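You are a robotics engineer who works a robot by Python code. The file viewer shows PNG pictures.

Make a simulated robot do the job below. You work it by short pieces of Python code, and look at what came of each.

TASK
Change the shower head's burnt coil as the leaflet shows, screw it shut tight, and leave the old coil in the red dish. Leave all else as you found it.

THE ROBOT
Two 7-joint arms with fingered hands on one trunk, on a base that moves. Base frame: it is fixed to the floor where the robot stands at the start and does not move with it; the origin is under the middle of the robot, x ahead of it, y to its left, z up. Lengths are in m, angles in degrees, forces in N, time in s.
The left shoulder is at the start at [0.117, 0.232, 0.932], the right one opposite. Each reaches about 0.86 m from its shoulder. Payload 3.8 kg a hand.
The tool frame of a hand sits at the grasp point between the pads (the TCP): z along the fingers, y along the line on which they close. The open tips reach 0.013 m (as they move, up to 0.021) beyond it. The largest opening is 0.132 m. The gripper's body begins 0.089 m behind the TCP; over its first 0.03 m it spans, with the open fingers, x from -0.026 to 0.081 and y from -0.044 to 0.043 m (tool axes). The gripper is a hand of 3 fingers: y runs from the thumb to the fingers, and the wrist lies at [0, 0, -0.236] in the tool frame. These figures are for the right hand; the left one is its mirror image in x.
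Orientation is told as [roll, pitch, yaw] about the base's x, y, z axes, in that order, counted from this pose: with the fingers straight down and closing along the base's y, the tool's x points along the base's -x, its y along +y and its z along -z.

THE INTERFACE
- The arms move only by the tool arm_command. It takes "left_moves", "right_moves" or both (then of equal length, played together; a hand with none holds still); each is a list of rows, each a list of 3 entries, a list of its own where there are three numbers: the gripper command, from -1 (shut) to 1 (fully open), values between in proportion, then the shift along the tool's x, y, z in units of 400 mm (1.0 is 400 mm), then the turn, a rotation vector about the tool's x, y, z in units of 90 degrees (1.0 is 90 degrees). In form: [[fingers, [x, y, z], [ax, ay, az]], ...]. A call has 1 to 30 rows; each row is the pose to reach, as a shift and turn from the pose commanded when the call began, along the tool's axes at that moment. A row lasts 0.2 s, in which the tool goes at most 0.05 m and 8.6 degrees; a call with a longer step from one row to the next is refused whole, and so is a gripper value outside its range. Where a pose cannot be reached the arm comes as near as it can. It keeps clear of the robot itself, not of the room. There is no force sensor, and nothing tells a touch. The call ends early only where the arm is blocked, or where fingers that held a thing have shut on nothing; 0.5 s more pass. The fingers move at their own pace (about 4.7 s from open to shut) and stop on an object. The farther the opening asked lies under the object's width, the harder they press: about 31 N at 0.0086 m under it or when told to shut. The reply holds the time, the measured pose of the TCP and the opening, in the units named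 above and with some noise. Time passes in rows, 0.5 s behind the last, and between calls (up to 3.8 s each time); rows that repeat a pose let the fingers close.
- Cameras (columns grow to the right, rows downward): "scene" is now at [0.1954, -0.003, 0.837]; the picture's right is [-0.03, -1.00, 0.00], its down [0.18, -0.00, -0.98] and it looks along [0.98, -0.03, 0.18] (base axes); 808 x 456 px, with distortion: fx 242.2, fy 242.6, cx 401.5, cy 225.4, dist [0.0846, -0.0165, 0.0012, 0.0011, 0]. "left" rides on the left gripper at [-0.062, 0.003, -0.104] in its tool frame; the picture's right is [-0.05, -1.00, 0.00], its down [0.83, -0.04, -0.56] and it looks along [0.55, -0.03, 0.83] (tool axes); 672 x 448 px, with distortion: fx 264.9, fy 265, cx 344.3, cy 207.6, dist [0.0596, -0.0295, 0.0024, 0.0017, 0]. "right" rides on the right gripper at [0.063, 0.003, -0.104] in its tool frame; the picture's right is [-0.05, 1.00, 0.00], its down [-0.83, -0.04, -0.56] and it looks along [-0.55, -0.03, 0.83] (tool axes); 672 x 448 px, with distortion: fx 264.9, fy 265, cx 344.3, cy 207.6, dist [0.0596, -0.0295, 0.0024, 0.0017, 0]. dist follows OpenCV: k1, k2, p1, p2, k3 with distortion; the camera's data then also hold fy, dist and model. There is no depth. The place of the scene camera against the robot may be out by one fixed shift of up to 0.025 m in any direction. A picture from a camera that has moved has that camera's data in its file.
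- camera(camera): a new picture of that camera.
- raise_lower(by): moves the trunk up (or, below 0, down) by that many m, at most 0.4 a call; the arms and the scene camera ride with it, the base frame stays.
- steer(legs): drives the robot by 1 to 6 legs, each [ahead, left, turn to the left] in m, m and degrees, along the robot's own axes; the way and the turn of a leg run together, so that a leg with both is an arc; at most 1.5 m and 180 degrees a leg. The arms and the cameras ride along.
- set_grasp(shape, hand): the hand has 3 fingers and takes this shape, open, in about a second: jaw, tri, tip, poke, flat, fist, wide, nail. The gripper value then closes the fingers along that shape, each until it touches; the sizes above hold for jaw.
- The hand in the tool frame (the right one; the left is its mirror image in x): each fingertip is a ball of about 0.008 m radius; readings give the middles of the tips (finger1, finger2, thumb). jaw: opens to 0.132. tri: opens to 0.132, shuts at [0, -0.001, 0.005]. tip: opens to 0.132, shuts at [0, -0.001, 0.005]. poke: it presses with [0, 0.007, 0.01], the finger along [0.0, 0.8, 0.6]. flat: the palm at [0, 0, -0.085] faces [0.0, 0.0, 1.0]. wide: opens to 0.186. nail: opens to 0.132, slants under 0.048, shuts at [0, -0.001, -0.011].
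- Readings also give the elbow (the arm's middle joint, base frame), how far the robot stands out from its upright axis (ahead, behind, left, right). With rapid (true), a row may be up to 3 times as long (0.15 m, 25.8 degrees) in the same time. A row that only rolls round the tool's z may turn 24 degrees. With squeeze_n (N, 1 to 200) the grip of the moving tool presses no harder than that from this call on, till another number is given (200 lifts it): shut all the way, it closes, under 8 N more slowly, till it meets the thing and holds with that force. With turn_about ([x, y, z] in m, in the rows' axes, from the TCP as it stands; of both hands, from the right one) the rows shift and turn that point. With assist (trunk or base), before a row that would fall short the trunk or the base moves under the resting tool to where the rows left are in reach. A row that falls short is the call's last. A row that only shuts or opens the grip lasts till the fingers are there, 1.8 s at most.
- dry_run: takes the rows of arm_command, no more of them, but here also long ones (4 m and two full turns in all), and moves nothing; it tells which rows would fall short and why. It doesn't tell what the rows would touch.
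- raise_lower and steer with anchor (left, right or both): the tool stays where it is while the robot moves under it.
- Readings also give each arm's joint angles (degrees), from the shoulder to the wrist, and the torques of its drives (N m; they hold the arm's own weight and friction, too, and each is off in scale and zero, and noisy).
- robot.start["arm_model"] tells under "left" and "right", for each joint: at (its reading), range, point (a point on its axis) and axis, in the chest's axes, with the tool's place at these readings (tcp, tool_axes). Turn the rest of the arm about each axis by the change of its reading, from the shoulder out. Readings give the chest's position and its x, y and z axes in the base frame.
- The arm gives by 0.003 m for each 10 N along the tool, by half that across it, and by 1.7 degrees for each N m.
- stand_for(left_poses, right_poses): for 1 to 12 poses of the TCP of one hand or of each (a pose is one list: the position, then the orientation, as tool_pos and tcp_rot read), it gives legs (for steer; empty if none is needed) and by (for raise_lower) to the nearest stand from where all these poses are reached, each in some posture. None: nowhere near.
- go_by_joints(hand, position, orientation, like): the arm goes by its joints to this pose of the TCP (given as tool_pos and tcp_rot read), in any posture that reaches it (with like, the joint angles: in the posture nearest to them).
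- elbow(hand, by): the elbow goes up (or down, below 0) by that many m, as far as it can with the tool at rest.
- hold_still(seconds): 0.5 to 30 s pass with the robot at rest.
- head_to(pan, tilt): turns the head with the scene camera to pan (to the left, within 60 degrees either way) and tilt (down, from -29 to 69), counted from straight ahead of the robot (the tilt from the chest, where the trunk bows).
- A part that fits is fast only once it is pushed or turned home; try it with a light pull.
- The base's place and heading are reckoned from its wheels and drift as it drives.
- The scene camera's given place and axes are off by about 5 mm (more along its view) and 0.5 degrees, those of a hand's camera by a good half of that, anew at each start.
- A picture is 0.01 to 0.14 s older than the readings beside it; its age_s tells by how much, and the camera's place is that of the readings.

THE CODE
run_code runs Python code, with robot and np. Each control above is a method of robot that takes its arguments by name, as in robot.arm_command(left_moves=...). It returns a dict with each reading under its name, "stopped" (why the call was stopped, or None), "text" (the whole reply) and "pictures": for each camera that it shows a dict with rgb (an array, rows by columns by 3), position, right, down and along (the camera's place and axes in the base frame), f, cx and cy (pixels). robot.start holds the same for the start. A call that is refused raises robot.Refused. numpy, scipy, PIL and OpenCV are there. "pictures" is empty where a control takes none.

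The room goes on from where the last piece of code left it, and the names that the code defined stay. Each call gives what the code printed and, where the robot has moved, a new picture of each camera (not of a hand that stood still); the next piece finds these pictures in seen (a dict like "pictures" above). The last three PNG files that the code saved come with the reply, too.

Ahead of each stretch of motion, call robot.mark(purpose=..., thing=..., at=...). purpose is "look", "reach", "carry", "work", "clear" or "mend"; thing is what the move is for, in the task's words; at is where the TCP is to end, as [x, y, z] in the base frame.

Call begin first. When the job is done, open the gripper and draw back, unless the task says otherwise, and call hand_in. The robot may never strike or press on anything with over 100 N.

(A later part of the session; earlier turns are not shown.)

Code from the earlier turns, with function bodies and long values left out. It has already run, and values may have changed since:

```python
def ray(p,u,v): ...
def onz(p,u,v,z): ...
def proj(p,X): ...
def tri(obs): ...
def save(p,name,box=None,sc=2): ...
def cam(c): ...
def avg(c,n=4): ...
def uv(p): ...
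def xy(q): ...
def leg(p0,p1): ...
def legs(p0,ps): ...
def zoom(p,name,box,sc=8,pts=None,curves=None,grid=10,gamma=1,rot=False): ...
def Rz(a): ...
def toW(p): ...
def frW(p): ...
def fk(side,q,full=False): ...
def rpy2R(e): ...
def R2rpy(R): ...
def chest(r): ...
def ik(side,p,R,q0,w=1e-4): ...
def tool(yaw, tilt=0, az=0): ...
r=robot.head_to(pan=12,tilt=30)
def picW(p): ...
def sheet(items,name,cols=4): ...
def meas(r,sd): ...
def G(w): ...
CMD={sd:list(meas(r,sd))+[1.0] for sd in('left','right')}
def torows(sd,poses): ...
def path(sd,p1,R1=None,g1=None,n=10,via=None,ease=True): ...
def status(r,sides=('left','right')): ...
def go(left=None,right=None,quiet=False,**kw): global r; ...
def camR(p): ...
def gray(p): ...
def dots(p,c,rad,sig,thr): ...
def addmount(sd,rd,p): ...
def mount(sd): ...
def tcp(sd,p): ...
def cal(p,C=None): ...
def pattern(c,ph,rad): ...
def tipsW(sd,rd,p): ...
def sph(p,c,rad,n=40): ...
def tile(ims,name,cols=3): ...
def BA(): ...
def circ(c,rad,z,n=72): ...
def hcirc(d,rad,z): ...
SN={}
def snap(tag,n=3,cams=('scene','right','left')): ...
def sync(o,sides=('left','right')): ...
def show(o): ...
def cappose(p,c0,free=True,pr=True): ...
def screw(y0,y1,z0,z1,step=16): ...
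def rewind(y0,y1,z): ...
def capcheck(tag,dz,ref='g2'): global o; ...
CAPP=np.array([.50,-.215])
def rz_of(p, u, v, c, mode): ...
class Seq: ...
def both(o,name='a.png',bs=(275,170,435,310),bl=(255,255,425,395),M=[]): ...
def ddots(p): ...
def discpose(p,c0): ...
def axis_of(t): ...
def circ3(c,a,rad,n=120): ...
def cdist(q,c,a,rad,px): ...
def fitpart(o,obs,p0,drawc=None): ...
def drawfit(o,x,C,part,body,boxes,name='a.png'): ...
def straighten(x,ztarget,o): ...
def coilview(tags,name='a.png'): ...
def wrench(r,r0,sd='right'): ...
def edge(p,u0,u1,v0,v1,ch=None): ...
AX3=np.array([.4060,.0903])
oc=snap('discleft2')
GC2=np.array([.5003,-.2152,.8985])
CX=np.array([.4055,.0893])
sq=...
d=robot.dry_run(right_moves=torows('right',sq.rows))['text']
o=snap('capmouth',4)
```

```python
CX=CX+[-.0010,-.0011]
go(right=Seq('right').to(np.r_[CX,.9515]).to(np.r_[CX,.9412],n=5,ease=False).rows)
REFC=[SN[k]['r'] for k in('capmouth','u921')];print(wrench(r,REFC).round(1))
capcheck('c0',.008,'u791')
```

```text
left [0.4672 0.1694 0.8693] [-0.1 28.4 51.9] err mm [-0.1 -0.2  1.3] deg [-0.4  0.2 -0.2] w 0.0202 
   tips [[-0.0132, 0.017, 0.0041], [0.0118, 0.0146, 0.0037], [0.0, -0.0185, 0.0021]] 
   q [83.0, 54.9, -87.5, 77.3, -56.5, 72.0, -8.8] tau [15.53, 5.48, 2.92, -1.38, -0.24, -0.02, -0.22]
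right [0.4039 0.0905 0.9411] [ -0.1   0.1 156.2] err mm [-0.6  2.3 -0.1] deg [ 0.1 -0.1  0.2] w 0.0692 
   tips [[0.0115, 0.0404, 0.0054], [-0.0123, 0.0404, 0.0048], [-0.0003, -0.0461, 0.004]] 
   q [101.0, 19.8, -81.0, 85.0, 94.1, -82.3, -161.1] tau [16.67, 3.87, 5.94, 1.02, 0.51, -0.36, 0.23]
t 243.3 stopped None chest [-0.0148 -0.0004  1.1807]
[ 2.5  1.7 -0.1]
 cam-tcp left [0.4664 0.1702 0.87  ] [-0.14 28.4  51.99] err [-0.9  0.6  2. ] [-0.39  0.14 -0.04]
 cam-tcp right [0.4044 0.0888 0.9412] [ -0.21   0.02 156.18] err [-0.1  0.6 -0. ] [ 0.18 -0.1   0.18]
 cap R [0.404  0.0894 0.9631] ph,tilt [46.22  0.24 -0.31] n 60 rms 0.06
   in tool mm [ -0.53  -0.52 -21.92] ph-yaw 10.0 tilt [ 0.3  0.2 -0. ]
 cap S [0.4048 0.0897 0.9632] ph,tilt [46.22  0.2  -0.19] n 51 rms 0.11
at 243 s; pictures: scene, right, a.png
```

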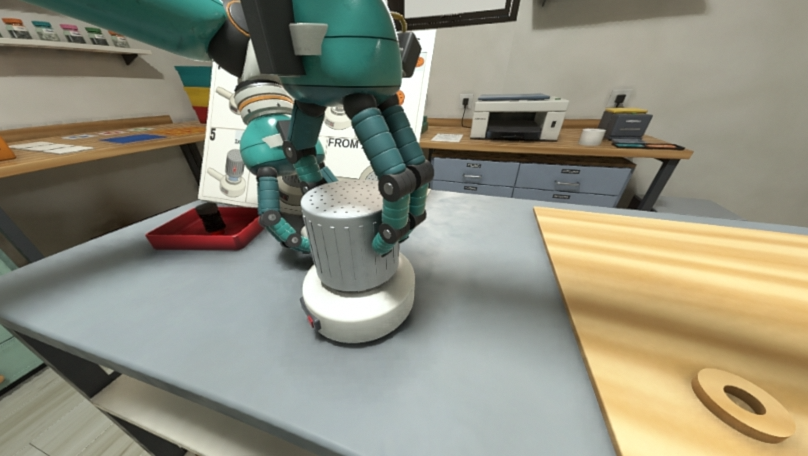

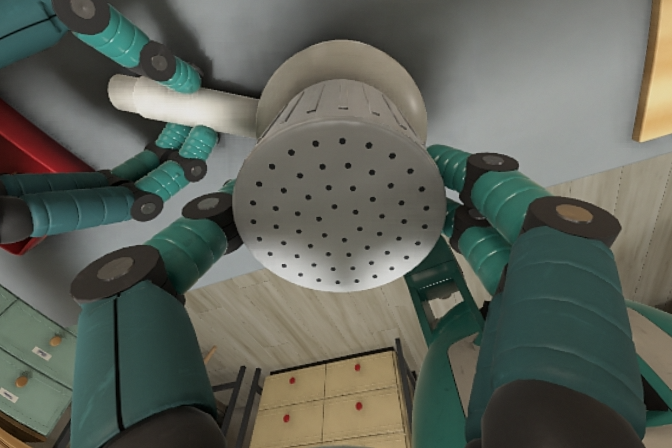

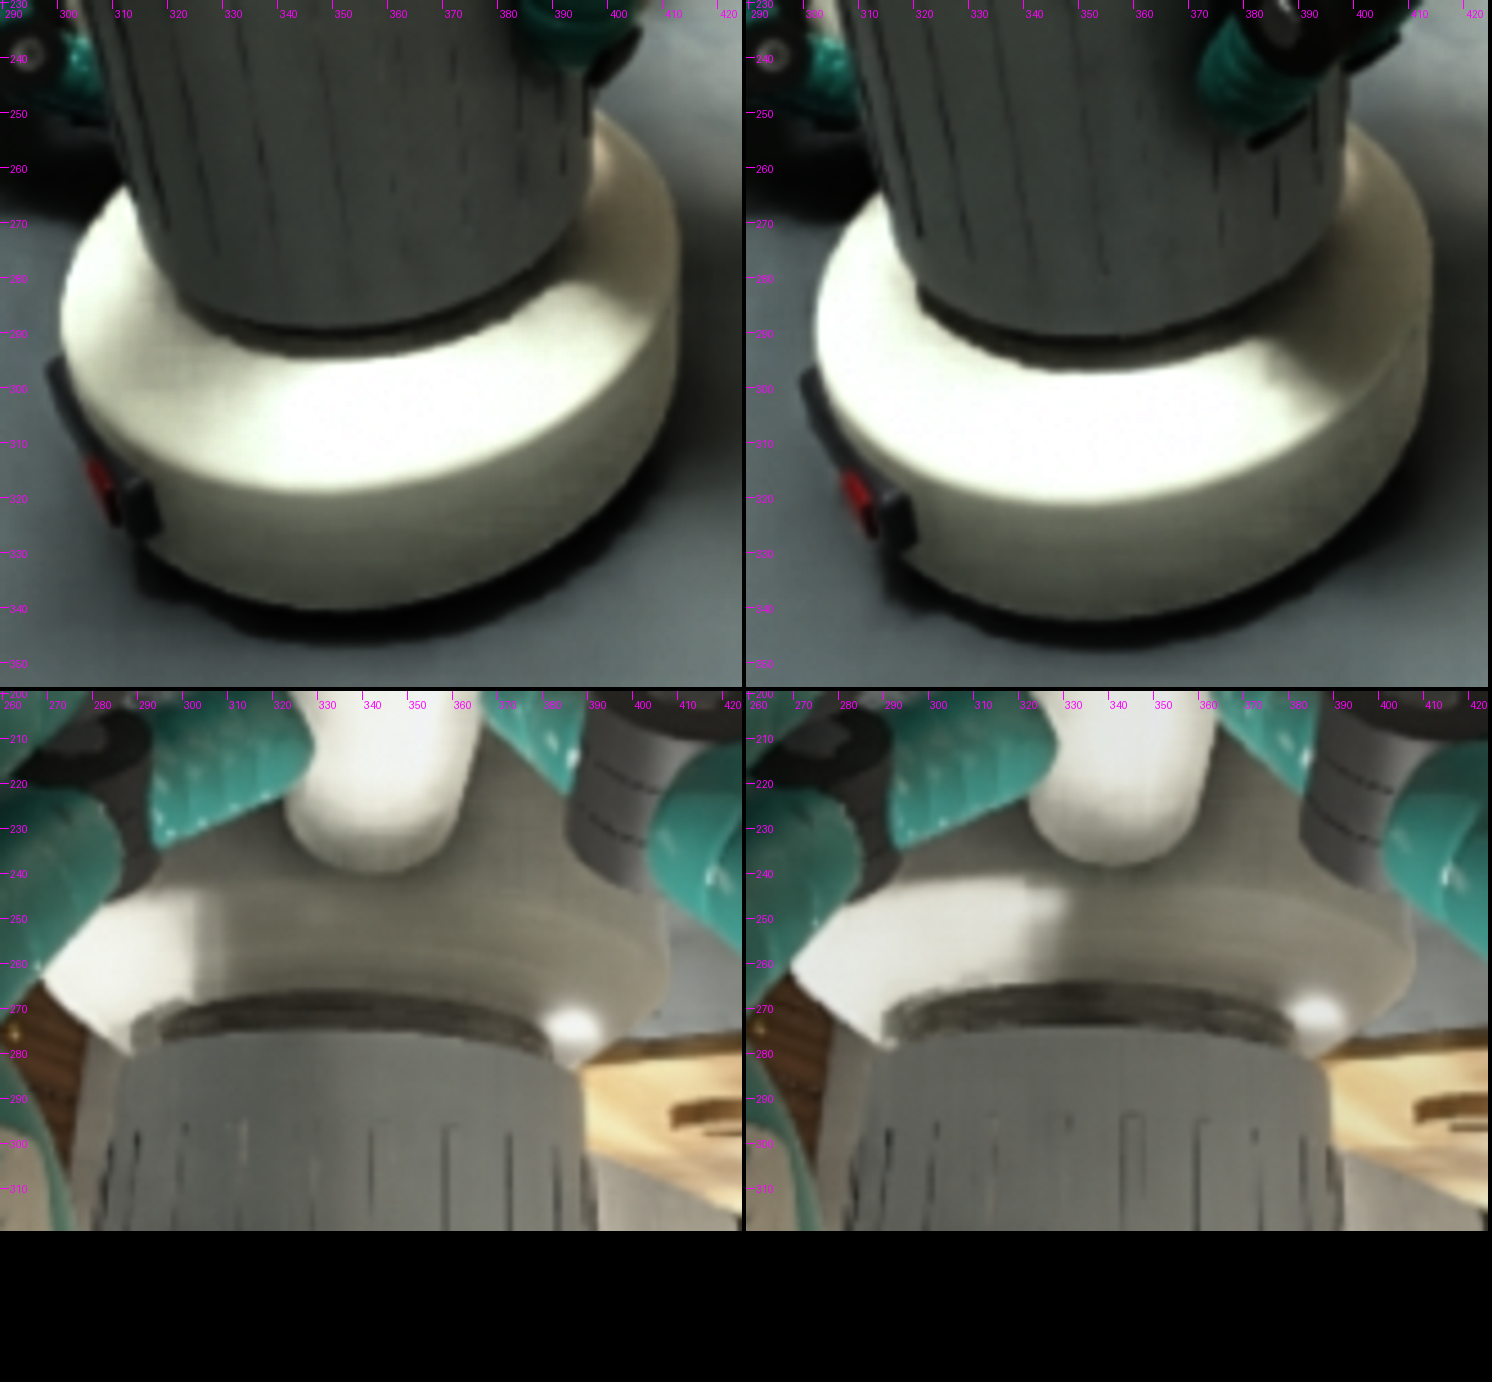

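```python
robot.mark(purpose='work',thing="the shower head's cap, screwed shut tight",at=list(frW(np.r_[CX,.934])))
CX=CX+[.0007,.0005]
n=10;rows=[(np.r_[CX,.9402],tool(152),-1)]+[(np.r_[CX,.9402-.0015*i/n],tool(152-162*i/n),-1) for i in range(1,n+1)]
go(right=rows);capcheck('c166',.006,'c0')
```

```text
left [0.467  0.1692 0.8689] [-0.1 28.4 52. ] err mm [-0.3 -0.4  0.9] deg [-0.4  0.2 -0.1] w 0.02 
   tips [[-0.0132, 0.017, 0.0041], [0.0118, 0.0146, 0.0037], [0.0, -0.0185, 0.0021]] 
   q [83.2, 55.1, -87.5, 77.6, -56.5, 71.9, -8.7] tau [15.4, 6.89, 3.08, -1.85, -0.39, 0.08, -0.25]
right [0.4067 0.0891 0.9401] [  0.4  -0.1 -10. ] err mm [1.5 0.4 1.4] deg [ 0.4 -0.2  0. ] w 0.0691 
   tips [[0.0118, 0.0425, 0.0045], [-0.0124, 0.0416, 0.0046], [-0.0003, -0.0461, 0.004]] 
   q [105.0, 20.3, -86.2, 84.8, 98.4, -77.4, 4.6] tau [14.31, 4.44, 4.09, 0.88, 0.43, -0.62, 0.23]
t 246.0 stopped None chest [-0.0146 -0.0005  1.1802]
 cam-tcp left [0.4664 0.1697 0.8682] [-0.26 28.31 51.94] err [-0.8  0.1  0.2] [-0.39  0.01 -0.04]
 cam-tcp right [0.4063 0.0908 0.9405] [  0.48  -0.23 -10.  ] err [1.1 2.1 1.8] [ 0.43 -0.31  0.  ]
 cap R [0.4069 0.0905 0.9626] ph,tilt [ 0.12 -0.12  0.28] n 60 rms 0.07
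   in tool mm [ -0.75   0.   -22.11] ph-yaw 10.1 tilt [0.2 0.3 0. ]
 cap S [0.4048 0.0897 0.9617] ph,tilt [ 0.06  0.07 -0.02] n 60 rms 0.12
at 246 s; pictures: scene, right, a.png
```

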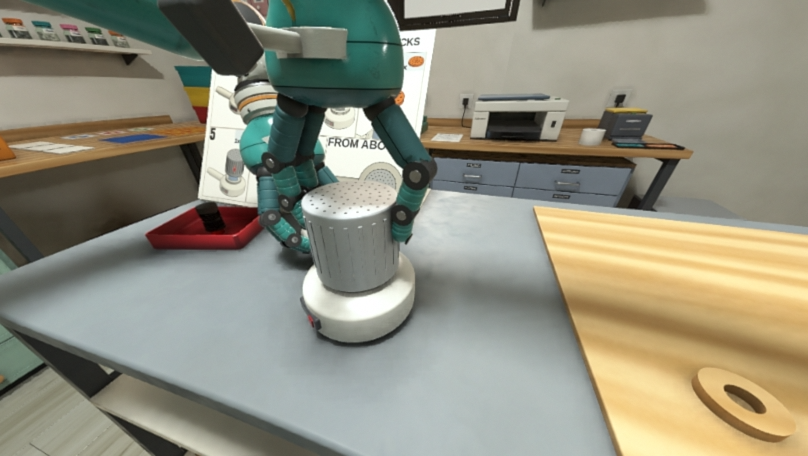

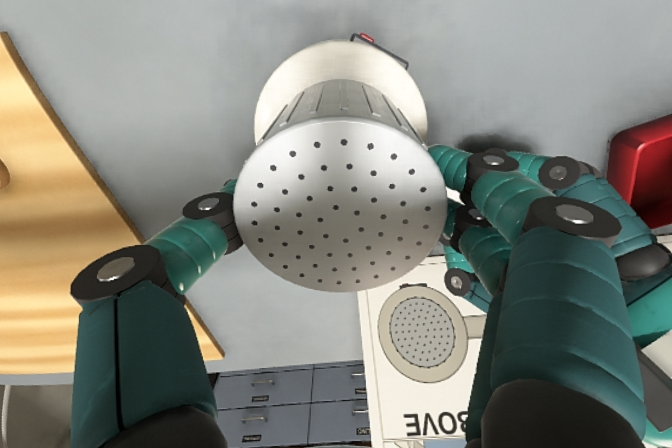

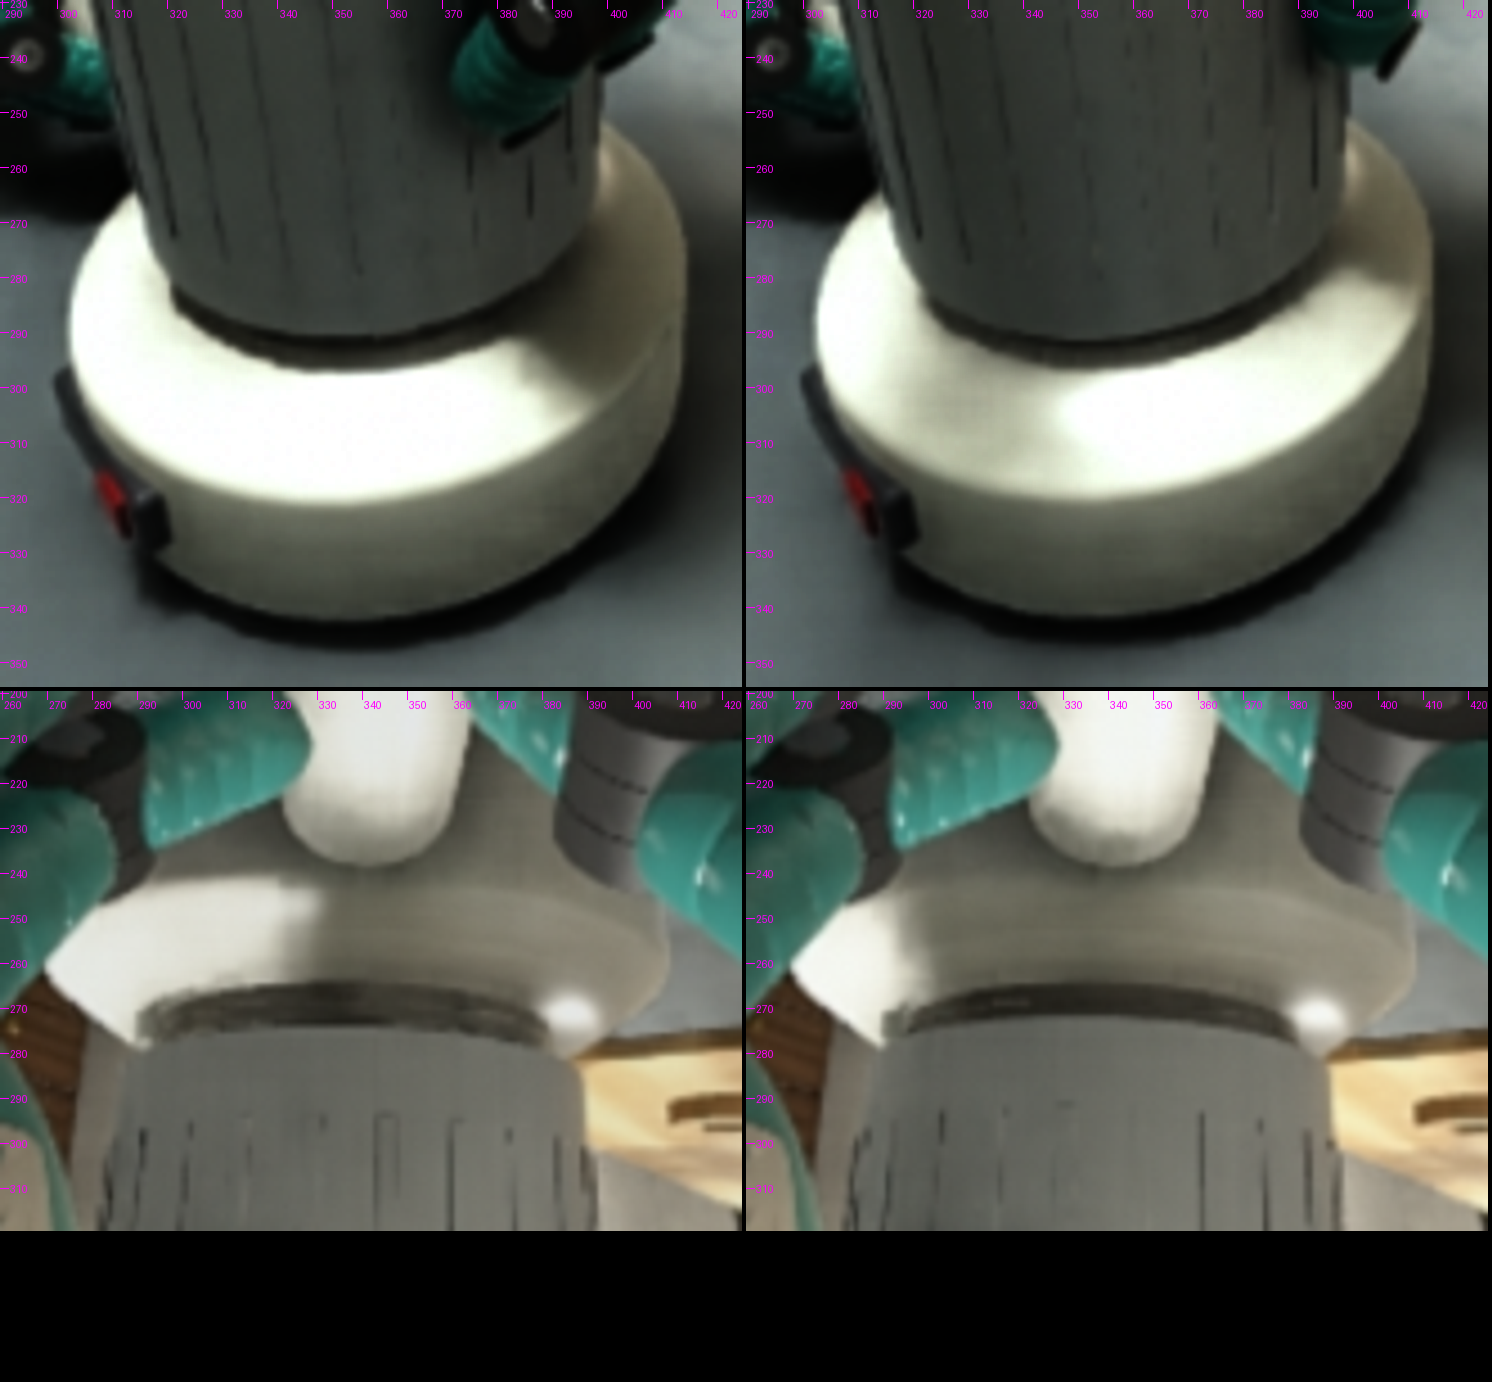

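```python
robot.mark(purpose='work',thing='shower head cap, screwed shut tight',at=list(frW(np.r_[CX,0.9374])))
go(right=screw(-10,-168,0.9387,0.9376))
capcheck('cl1',0.0048,'capgrip')
print(wrench(r,REFC))
```

```text
left [0.4672 0.1697 0.8689] [-0.4 28.3 51.9] err mm [-0.   0.1  0.9] deg [-0.5 -0.1 -0. ] w 0.0201 
   tips [[-0.0132, 0.017, 0.0041], [0.0118, 0.0146, 0.0037], [0.0, -0.0185, 0.0021]] 
   q [83.3, 55.2, -87.4, 77.7, -56.6, 71.9, -8.7] tau [15.56, 6.42, 3.4, -1.35, 0.0, 0.11, -0.2]
right [0.4042 0.0891 0.9382] [   0.1    0.2 -168. ] err mm [-1.   0.4  0.6] deg [-0.1 -0.2 -0. ] w 0.0692 
   tips [[0.012, 0.0406, 0.0049], [-0.0117, 0.0411, 0.0047], [-0.0003, -0.0461, 0.004]] 
   q [114.0, 19.8, -97.6, 84.8, 108.9, -68.0, 160.3] tau [14.34, 4.85, 4.39, -0.31, 0.09, 0.17, 0.26]
t 248.3 stopped None chest [-0.0146 -0.0015  1.1813]
 cam-tcp left [0.4667 0.1701 0.8682] [-0.3  28.27 51.89] err [-0.5  0.5  0.2] [-0.38 -0.04 -0.07]
 cam-tcp right [0.4041 0.0901 0.9386] [   0.02    0.18 -167.99] err [-1.1  1.4  1. ] [ 0.02 -0.18  0.01]
 cap R [0.4035 0.0903 0.9607] ph,tilt [22.18  0.23 -0.19] n 60 rms 0.06
   in tool mm [ -0.51  -0.33 -22.12] ph-yaw 10.2 tilt [0.2 0.2 0. ]
 cap S [0.4047 0.0906 0.9603] ph,tilt [22.13  0.05  0.06] n 60 rms 0.12
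[-0.3549  0.082   5.6545]
at 248 s; pictures: scene, right, a.png
```

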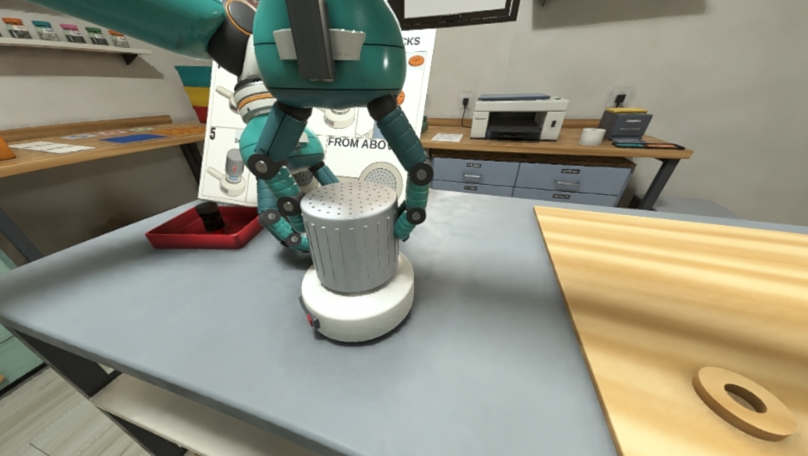

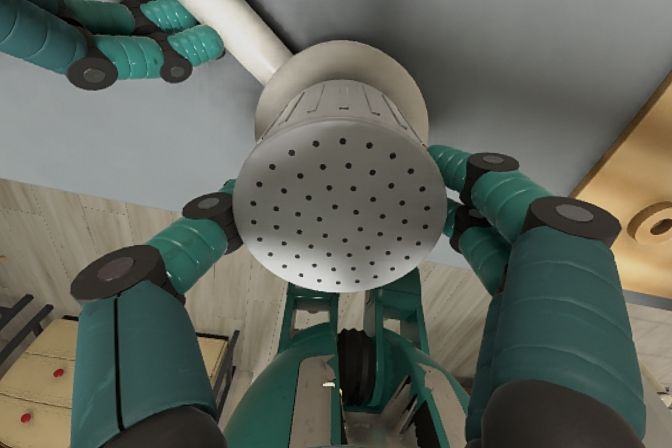

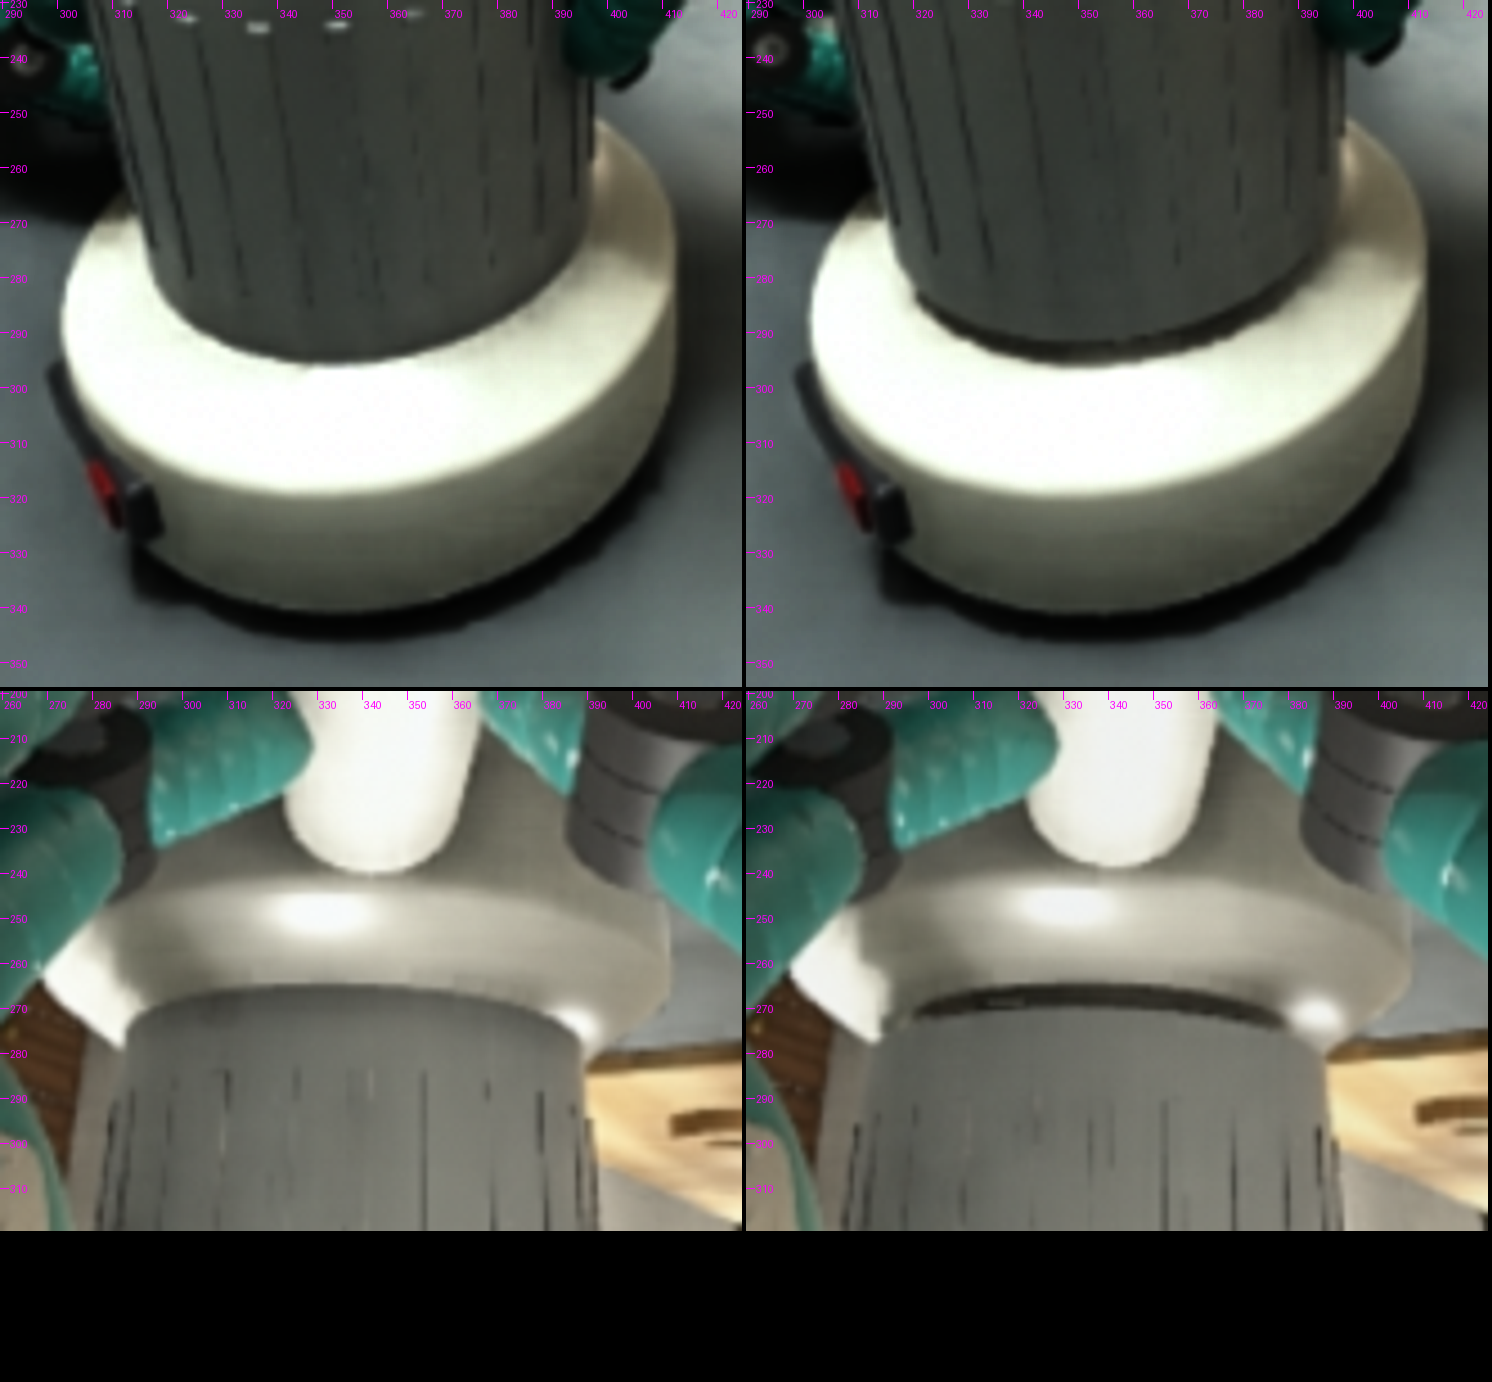

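```python
robot.mark(purpose='work',thing='shower head cap, screwed shut tight',at=list(frW(np.r_[CX,0.9357])))
rewind(-168,156,0.9386)
status(r)
go(right=screw(156,-168,0.9386,0.9356))
capcheck('cl2',0.0021,'capgrip')
print(wrench(r,REFC))
```

```text
left [0.4664 0.1695 0.8703] [-0.4 28.3 51.9] err mm [-0.8 -0.1  2.3] deg [-0.5 -0.1 -0. ] w 0.0201 
   tips [[-0.0132, 0.017, 0.0041], [0.0118, 0.0146, 0.0037], [0.0, -0.0185, 0.0021]] 
   q [83.0, 54.9, -87.5, 77.3, -56.5, 71.9, -8.9] tau [15.74, 5.48, 3.53, -0.93, 0.15, 0.12, -0.22]
right [0.4045 0.0899 0.938 ] [ -0.1  -0.1 156.2] err mm [-0.7  1.2 -0.6] deg [0.1 0.1 0.2] w 0.0688 
   tips [[0.0117, 0.0412, 0.0053], [-0.0121, 0.0408, 0.0053], [0.0004, -0.0447, 0.0053]] 
   q [100.8, 19.5, -81.3, 84.6, 94.0, -81.9, -161.2] tau [17.43, 4.26, 6.71, 0.1, -0.03, -0.15, 0.17]
t 256.1 stopped None chest [-0.0156  0.0005  1.1814]
left [0.4664 0.1696 0.8705] [-0.3 28.3 51.9] err mm [-0.8  0.   2.5] deg [-0.4 -0.  -0.1] w 0.0201 
   tips [[-0.0132, 0.017, 0.0041], [0.0118, 0.0146, 0.0037], [-0.0002, -0.0172, 0.0035]] 
   q [83.2, 55.1, -87.5, 77.5, -56.5, 72.0, -8.8] tau [14.89, 5.07, 3.44, -1.47, 0.07, 0.06, -0.33]
right [0.4042 0.0896 0.9349] [  -0.1    0.4 -167.9] err mm [-1.   0.9 -0.7] deg [ 0.2 -0.4  0.1] w 0.0682 
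   tips [[0.0117, 0.0412, 0.0053], [-0.0121, 0.0408, 0.0053], [0.0004, -0.0447, 0.0053]] 
   q [112.8, 19.7, -96.9, 84.9, 107.6, -68.2, 160.6] tau [16.5, 5.8, 5.84, -1.82, -0.12, 0.15, 0.23]
t 260.7 stopped None chest [-0.0153  0.0003  1.1809]
 cam-tcp left [0.4672 0.1694 0.8701] [-0.17 28.39 51.89] err [-0.  -0.2  2.1] [-0.4   0.12 -0.13]
 cam-tcp right [0.4038 0.0919 0.9357] [  -0.1     0.3  -167.82] err [-1.4  3.2  0.1] [ 0.16 -0.27  0.18]
 cap R [0.4038 0.0921 0.959 ] ph,tilt [-1.79  0.3  -0.2 ] n 60 rms 0.06
   in tool mm [  0.14  -0.25 -23.29] ph-yaw 46.0 tilt [0.3 0.3 0. ]
 cap S [0.4045 0.0908 0.958 ] ph,tilt [-1.52  0.1   0.14] n 60 rms 0.12
[-1.3693  0.1779  0.2931]
at 261 s; pictures: scene, right, a.png
```

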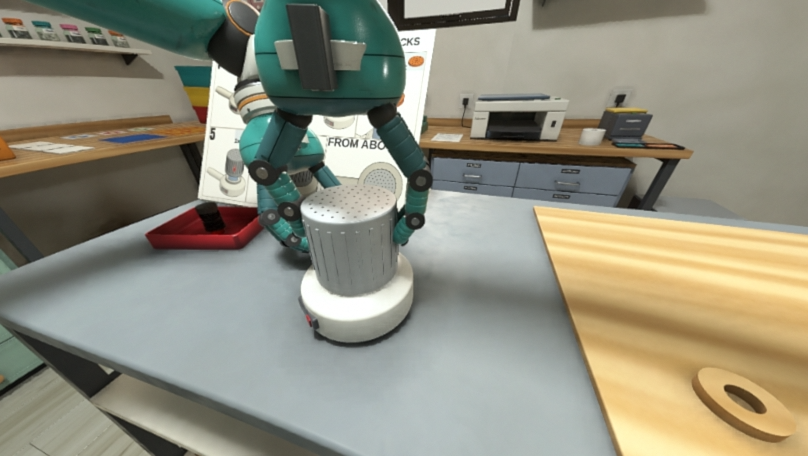

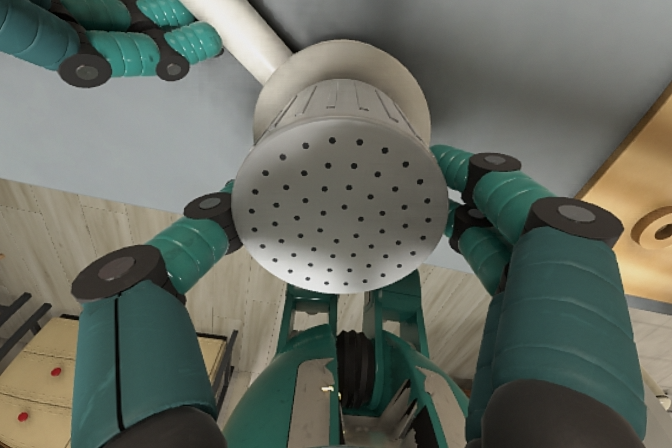

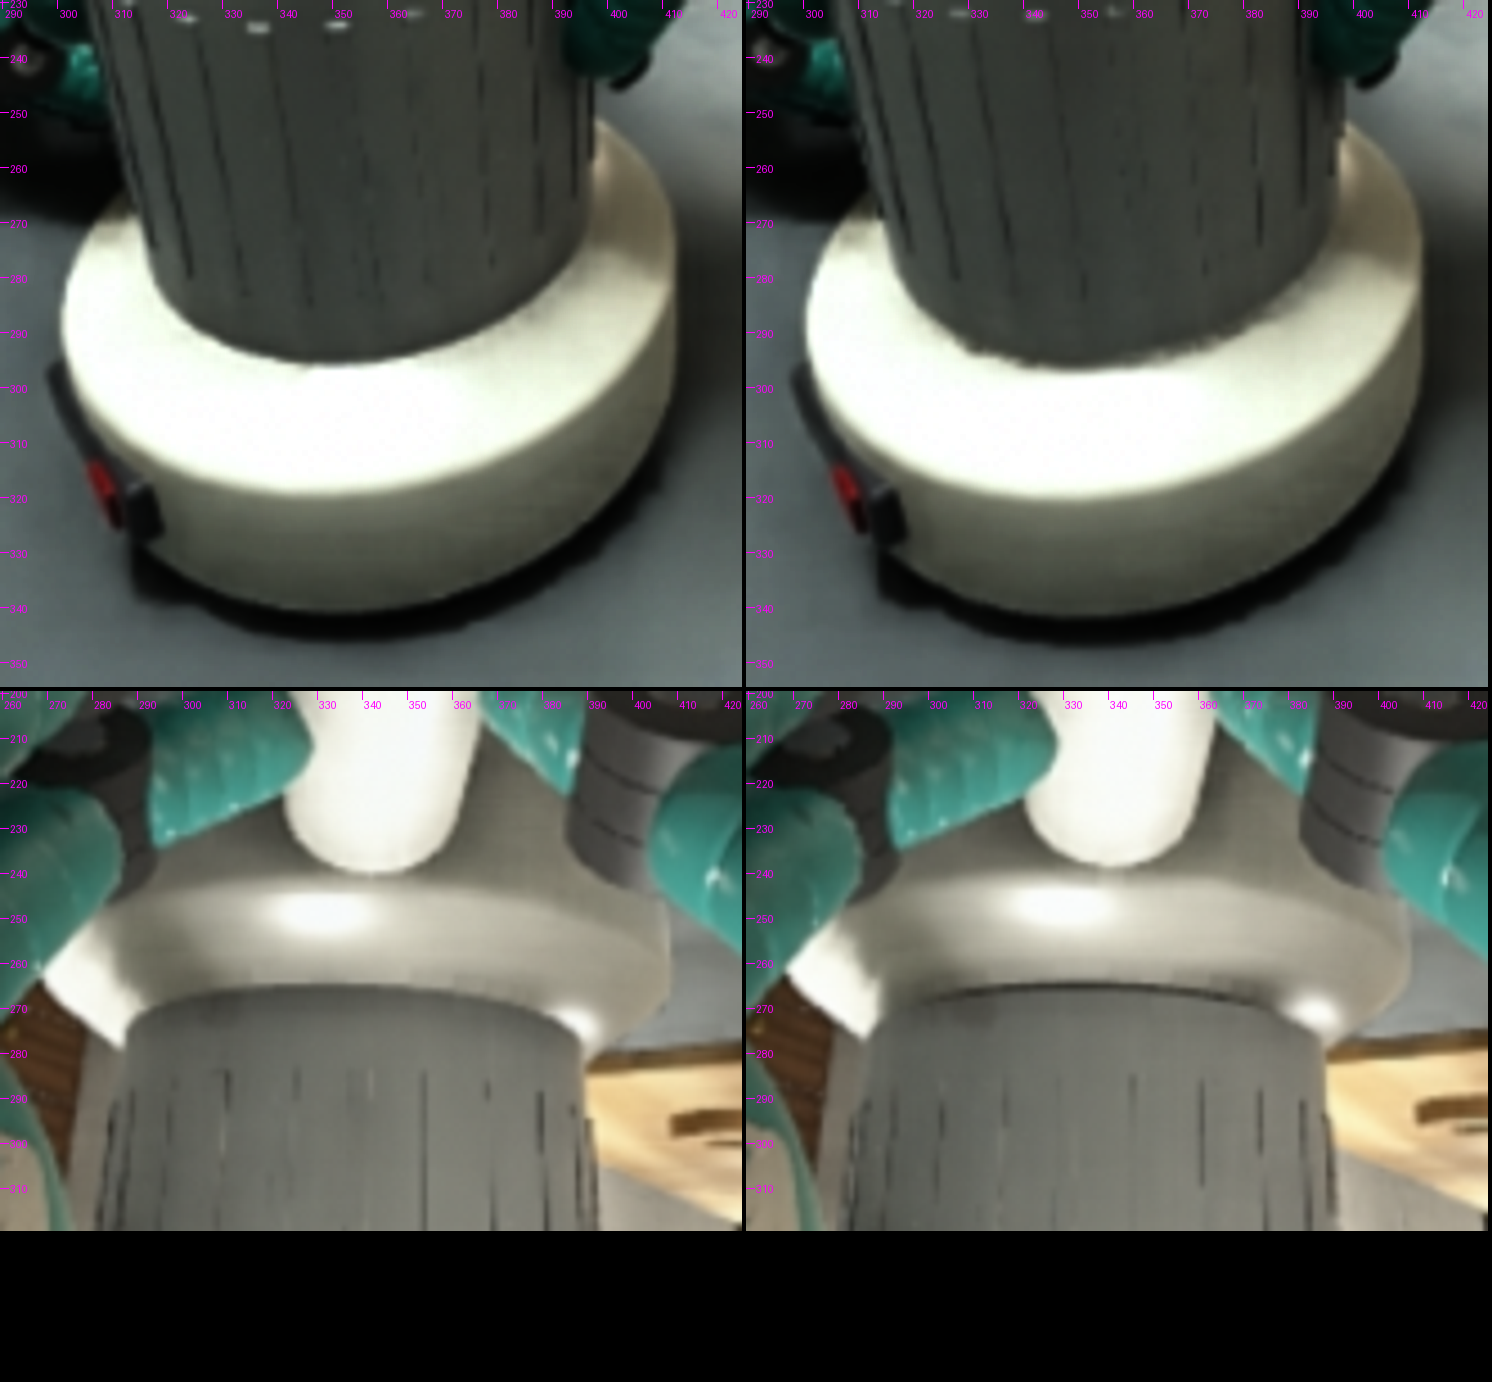

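```python
robot.mark(purpose='work',thing='shower head cap, screwed shut tight',at=list(frW(np.r_[CX,0.9338])))
rewind(-168,140,0.9360)
status(r)
go(right=screw(140,-88,0.9360,0.9338))
capcheck('cl3',0.0003,'capgrip')
print(wrench(r,REFC))
```

```text
left [0.4663 0.1696 0.8703] [-0.3 28.4 51.9] err mm [-0.9  0.   2.3] deg [-0.5  0.  -0.1] w 0.0201 
   tips [[-0.0132, 0.017, 0.0041], [0.0118, 0.0146, 0.0037], [-0.0002, -0.0172, 0.0035]] 
   q [83.2, 55.2, -87.5, 77.6, -56.5, 72.0, -8.8] tau [15.79, 5.2, 3.89, -0.75, 0.24, -0.04, -0.2]
right [0.4067 0.0894 0.9355] [ -0.4  -0.3 140.1] err mm [ 1.5  0.7 -0.5] deg [ 0.5 -0.   0.1] w 0.0693 
   tips [[0.0119, 0.0418, 0.0052], [-0.0115, 0.0431, 0.0051], [0.0003, -0.0459, 0.0042]] 
   q [101.0, 19.7, -81.4, 84.5, 94.0, -81.7, -145.2] tau [16.99, 3.53, 6.64, 0.18, 0.11, -0.02, 0.09]
t 267.6 stopped None chest [-0.0133 -0.0016  1.1803]
left [0.4662 0.1694 0.8707] [-0.3 28.4 51.9] err mm [-1.  -0.1  2.7] deg [-0.5  0.  -0.1] w 0.0201 
   tips [[-0.0132, 0.017, 0.0041], [0.0118, 0.0146, 0.0037], [-0.0002, -0.0172, 0.0035]] 
   q [83.2, 55.0, -87.5, 77.6, -56.5, 71.9, -8.7] tau [15.3, 6.35, 2.61, -2.44, -0.57, 0.11, -0.28]
right [0.404  0.0914 0.9347] [  0.3   0.6 -87.8] err mm [-1.2  2.7  0.9] deg [ 0.6 -0.3  0.2] w 0.0688 
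   tips [[0.0119, 0.0418, 0.0052], [-0.0115, 0.0428, 0.0048], [0.0003, -0.0459, 0.0042]] 
   q [107.0, 20.2, -89.7, 85.0, 100.8, -74.1, 82.1] tau [15.04, 5.46, 4.51, 0.51, 0.47, -1.14, 0.31]
t 271.0 stopped None chest [-0.0138 -0.0017  1.1805]
 cam-tcp left [0.4669 0.1692 0.8698] [-0.27 28.47 51.88] err [-0.3 -0.4  1.8] [-0.52  0.1  -0.09]
 cam-tcp right [0.4049 0.0908 0.935 ] [  0.23   0.39 -87.79] err [-0.3  2.1  1.2] [ 0.4  -0.21  0.21]
 cap R [0.4055 0.0884 0.957 ] ph,tilt [10.85  0.28  0.09] n 60 rms 0.06
   in tool mm [ -2.24   0.65 -22.02] ph-yaw 38.6 tilt [0.1 0.3 0. ]
 cap S [0.4049 0.0894 0.9556] ph,tilt [10.86  0.02 -0.25] n 42 rms 0.15
[2.3415 5.1503 1.3036]
at 271 s; pictures: scene, right, a.png
```

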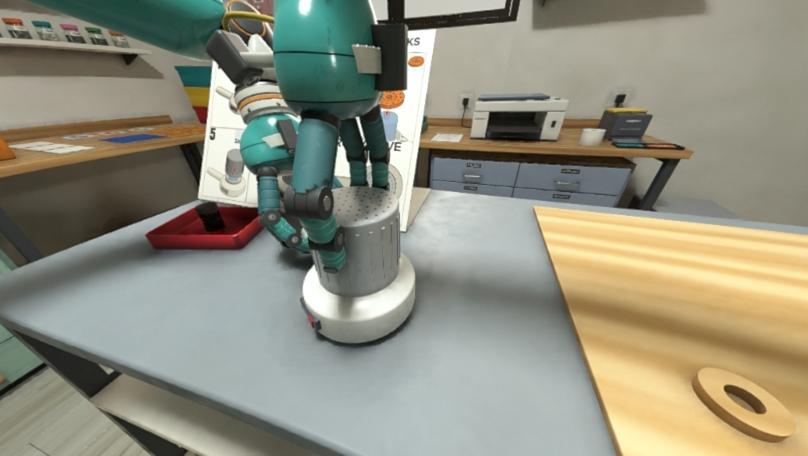

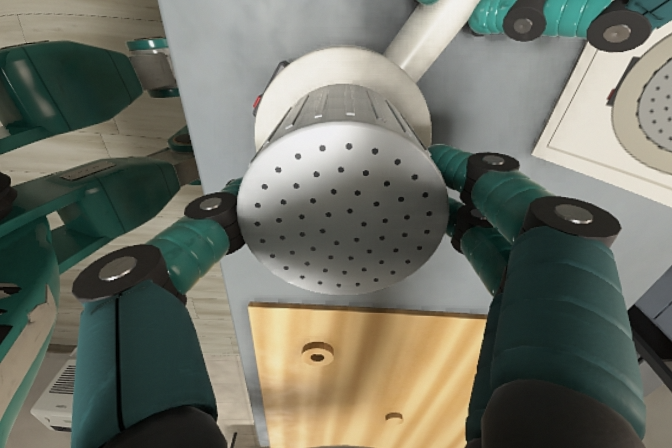

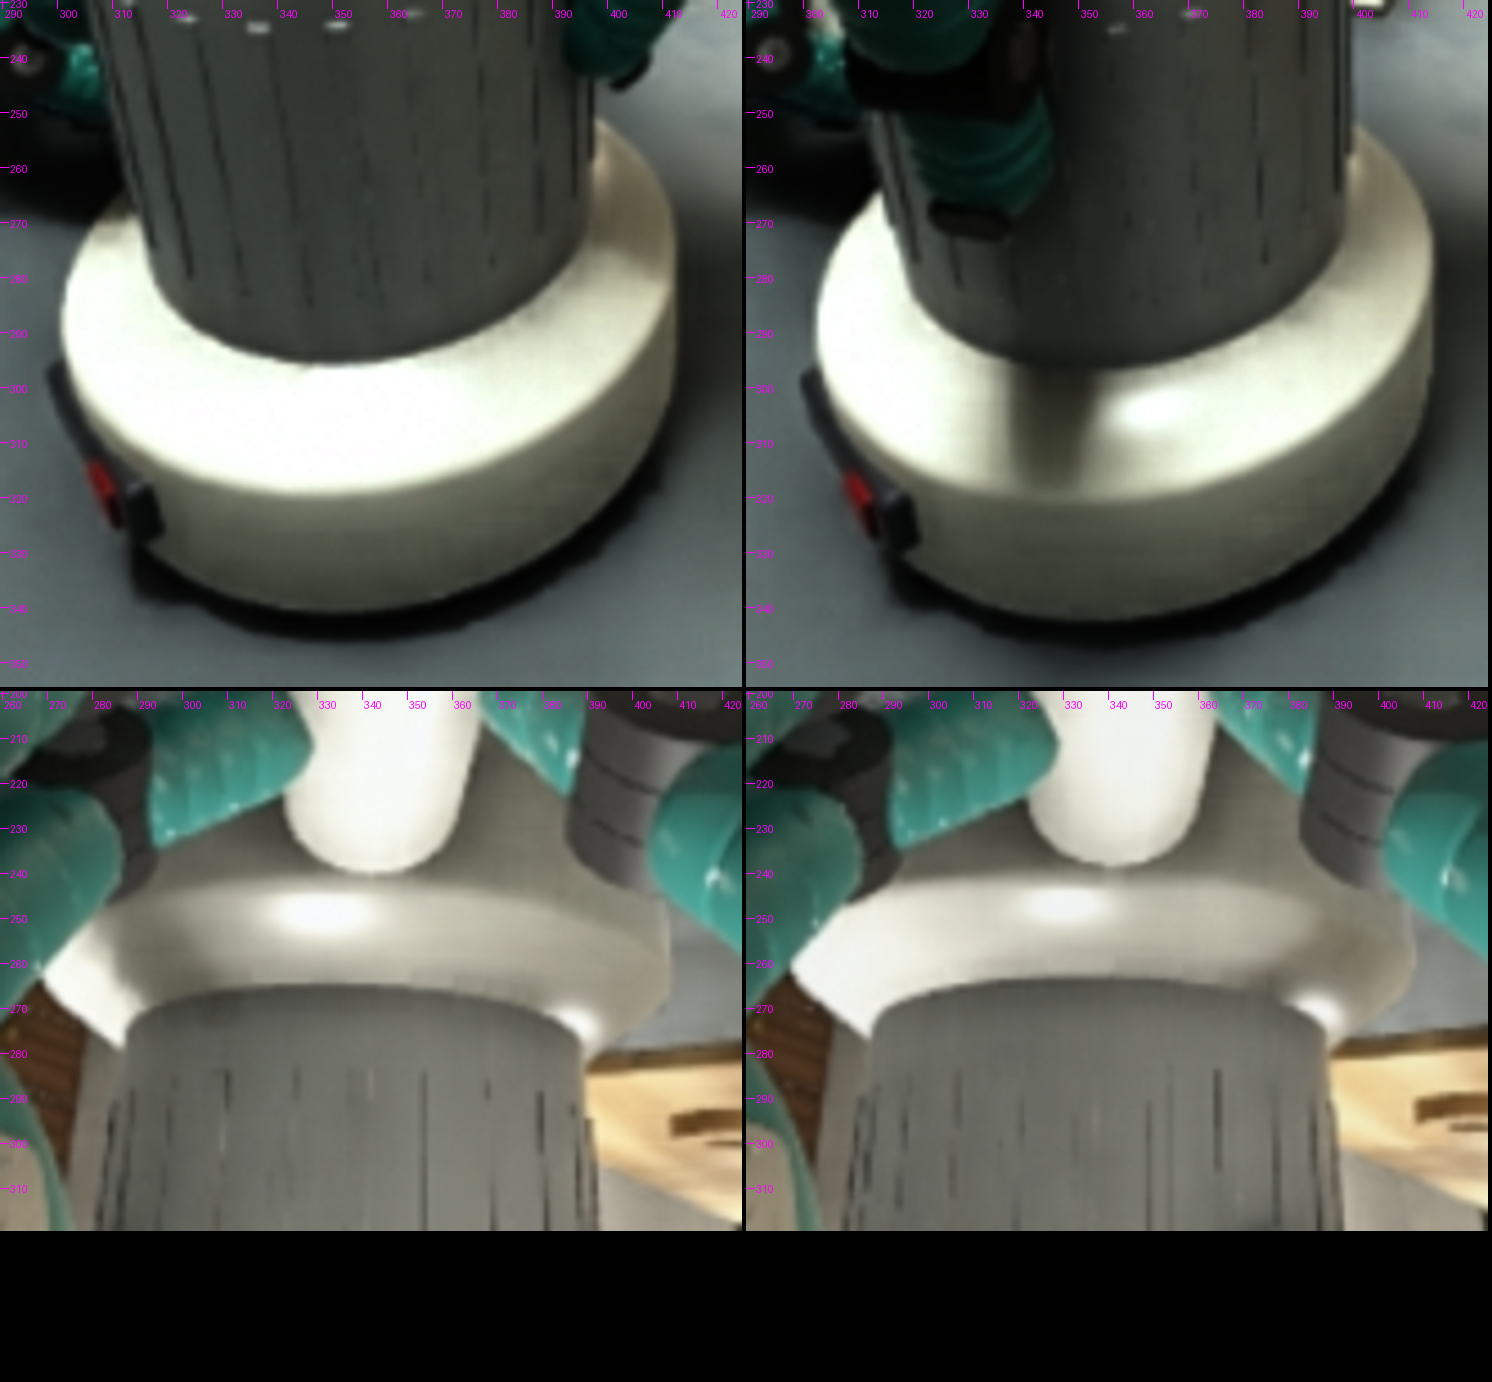

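```python
go(right=screw(-88,-110,0.9338,0.9336,step=5))
capcheck('cl4',0.0,'capgrip')
print(wrench(r,REFC))
```

```text
left [0.4666 0.169  0.8705] [-0.3 28.5 51.8] err mm [-0.7 -0.6  2.5] deg [-0.6  0.1 -0.2] w 0.0201 
   tips [[-0.0132, 0.017, 0.0041], [0.0118, 0.0146, 0.0037], [-0.0002, -0.0187, 0.0027]] 
   q [83.0, 54.8, -87.5, 77.3, -56.5, 71.9, -8.9] tau [15.37, 6.83, 2.6, -2.15, -0.55, 0.52, -0.26]
right [0.404  0.0917 0.9345] [  -0.1    0.5 -109.4] err mm [-1.2  3.   0.9] deg [ 0.5 -0.1  0.6] w 0.0688 
   tips [[0.0119, 0.0418, 0.0052], [-0.0115, 0.0428, 0.0048], [0.0003, -0.0459, 0.0042]] 
   q [108.1, 20.0, -91.5, 84.6, 102.6, -72.6, 103.1] tau [14.28, 5.36, 4.8, -0.45, 0.55, -1.09, 0.55]
t 272.3 stopped None chest [-0.0155 -0.0019  1.1811]
 cam-tcp left [0.4671 0.1685 0.8686] [-0.24 28.35 51.81] err [-0.1 -1.1  0.6] [-0.41  0.05 -0.18]
 cam-tcp right [0.4027 0.0917 0.9345] [  -0.2     0.51 -109.45] err [-2.5  3.   0.9] [0.54 0.01 0.55]
 cap R [0.4024 0.0893 0.9565] ph,tilt [49.58  0.41  0.25] n 60 rms 0.07
   in tool mm [ -2.21   0.4  -21.99] ph-yaw 39.0 tilt [0.4 0.3 0. ]
 cap S [0.4038 0.0894 0.9556] ph,tilt [49.88  0.06 -0.08] n 59 rms 0.12
[2.4185 4.8401 1.2989]
at 272 s; pictures: scene, right, a.png
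```

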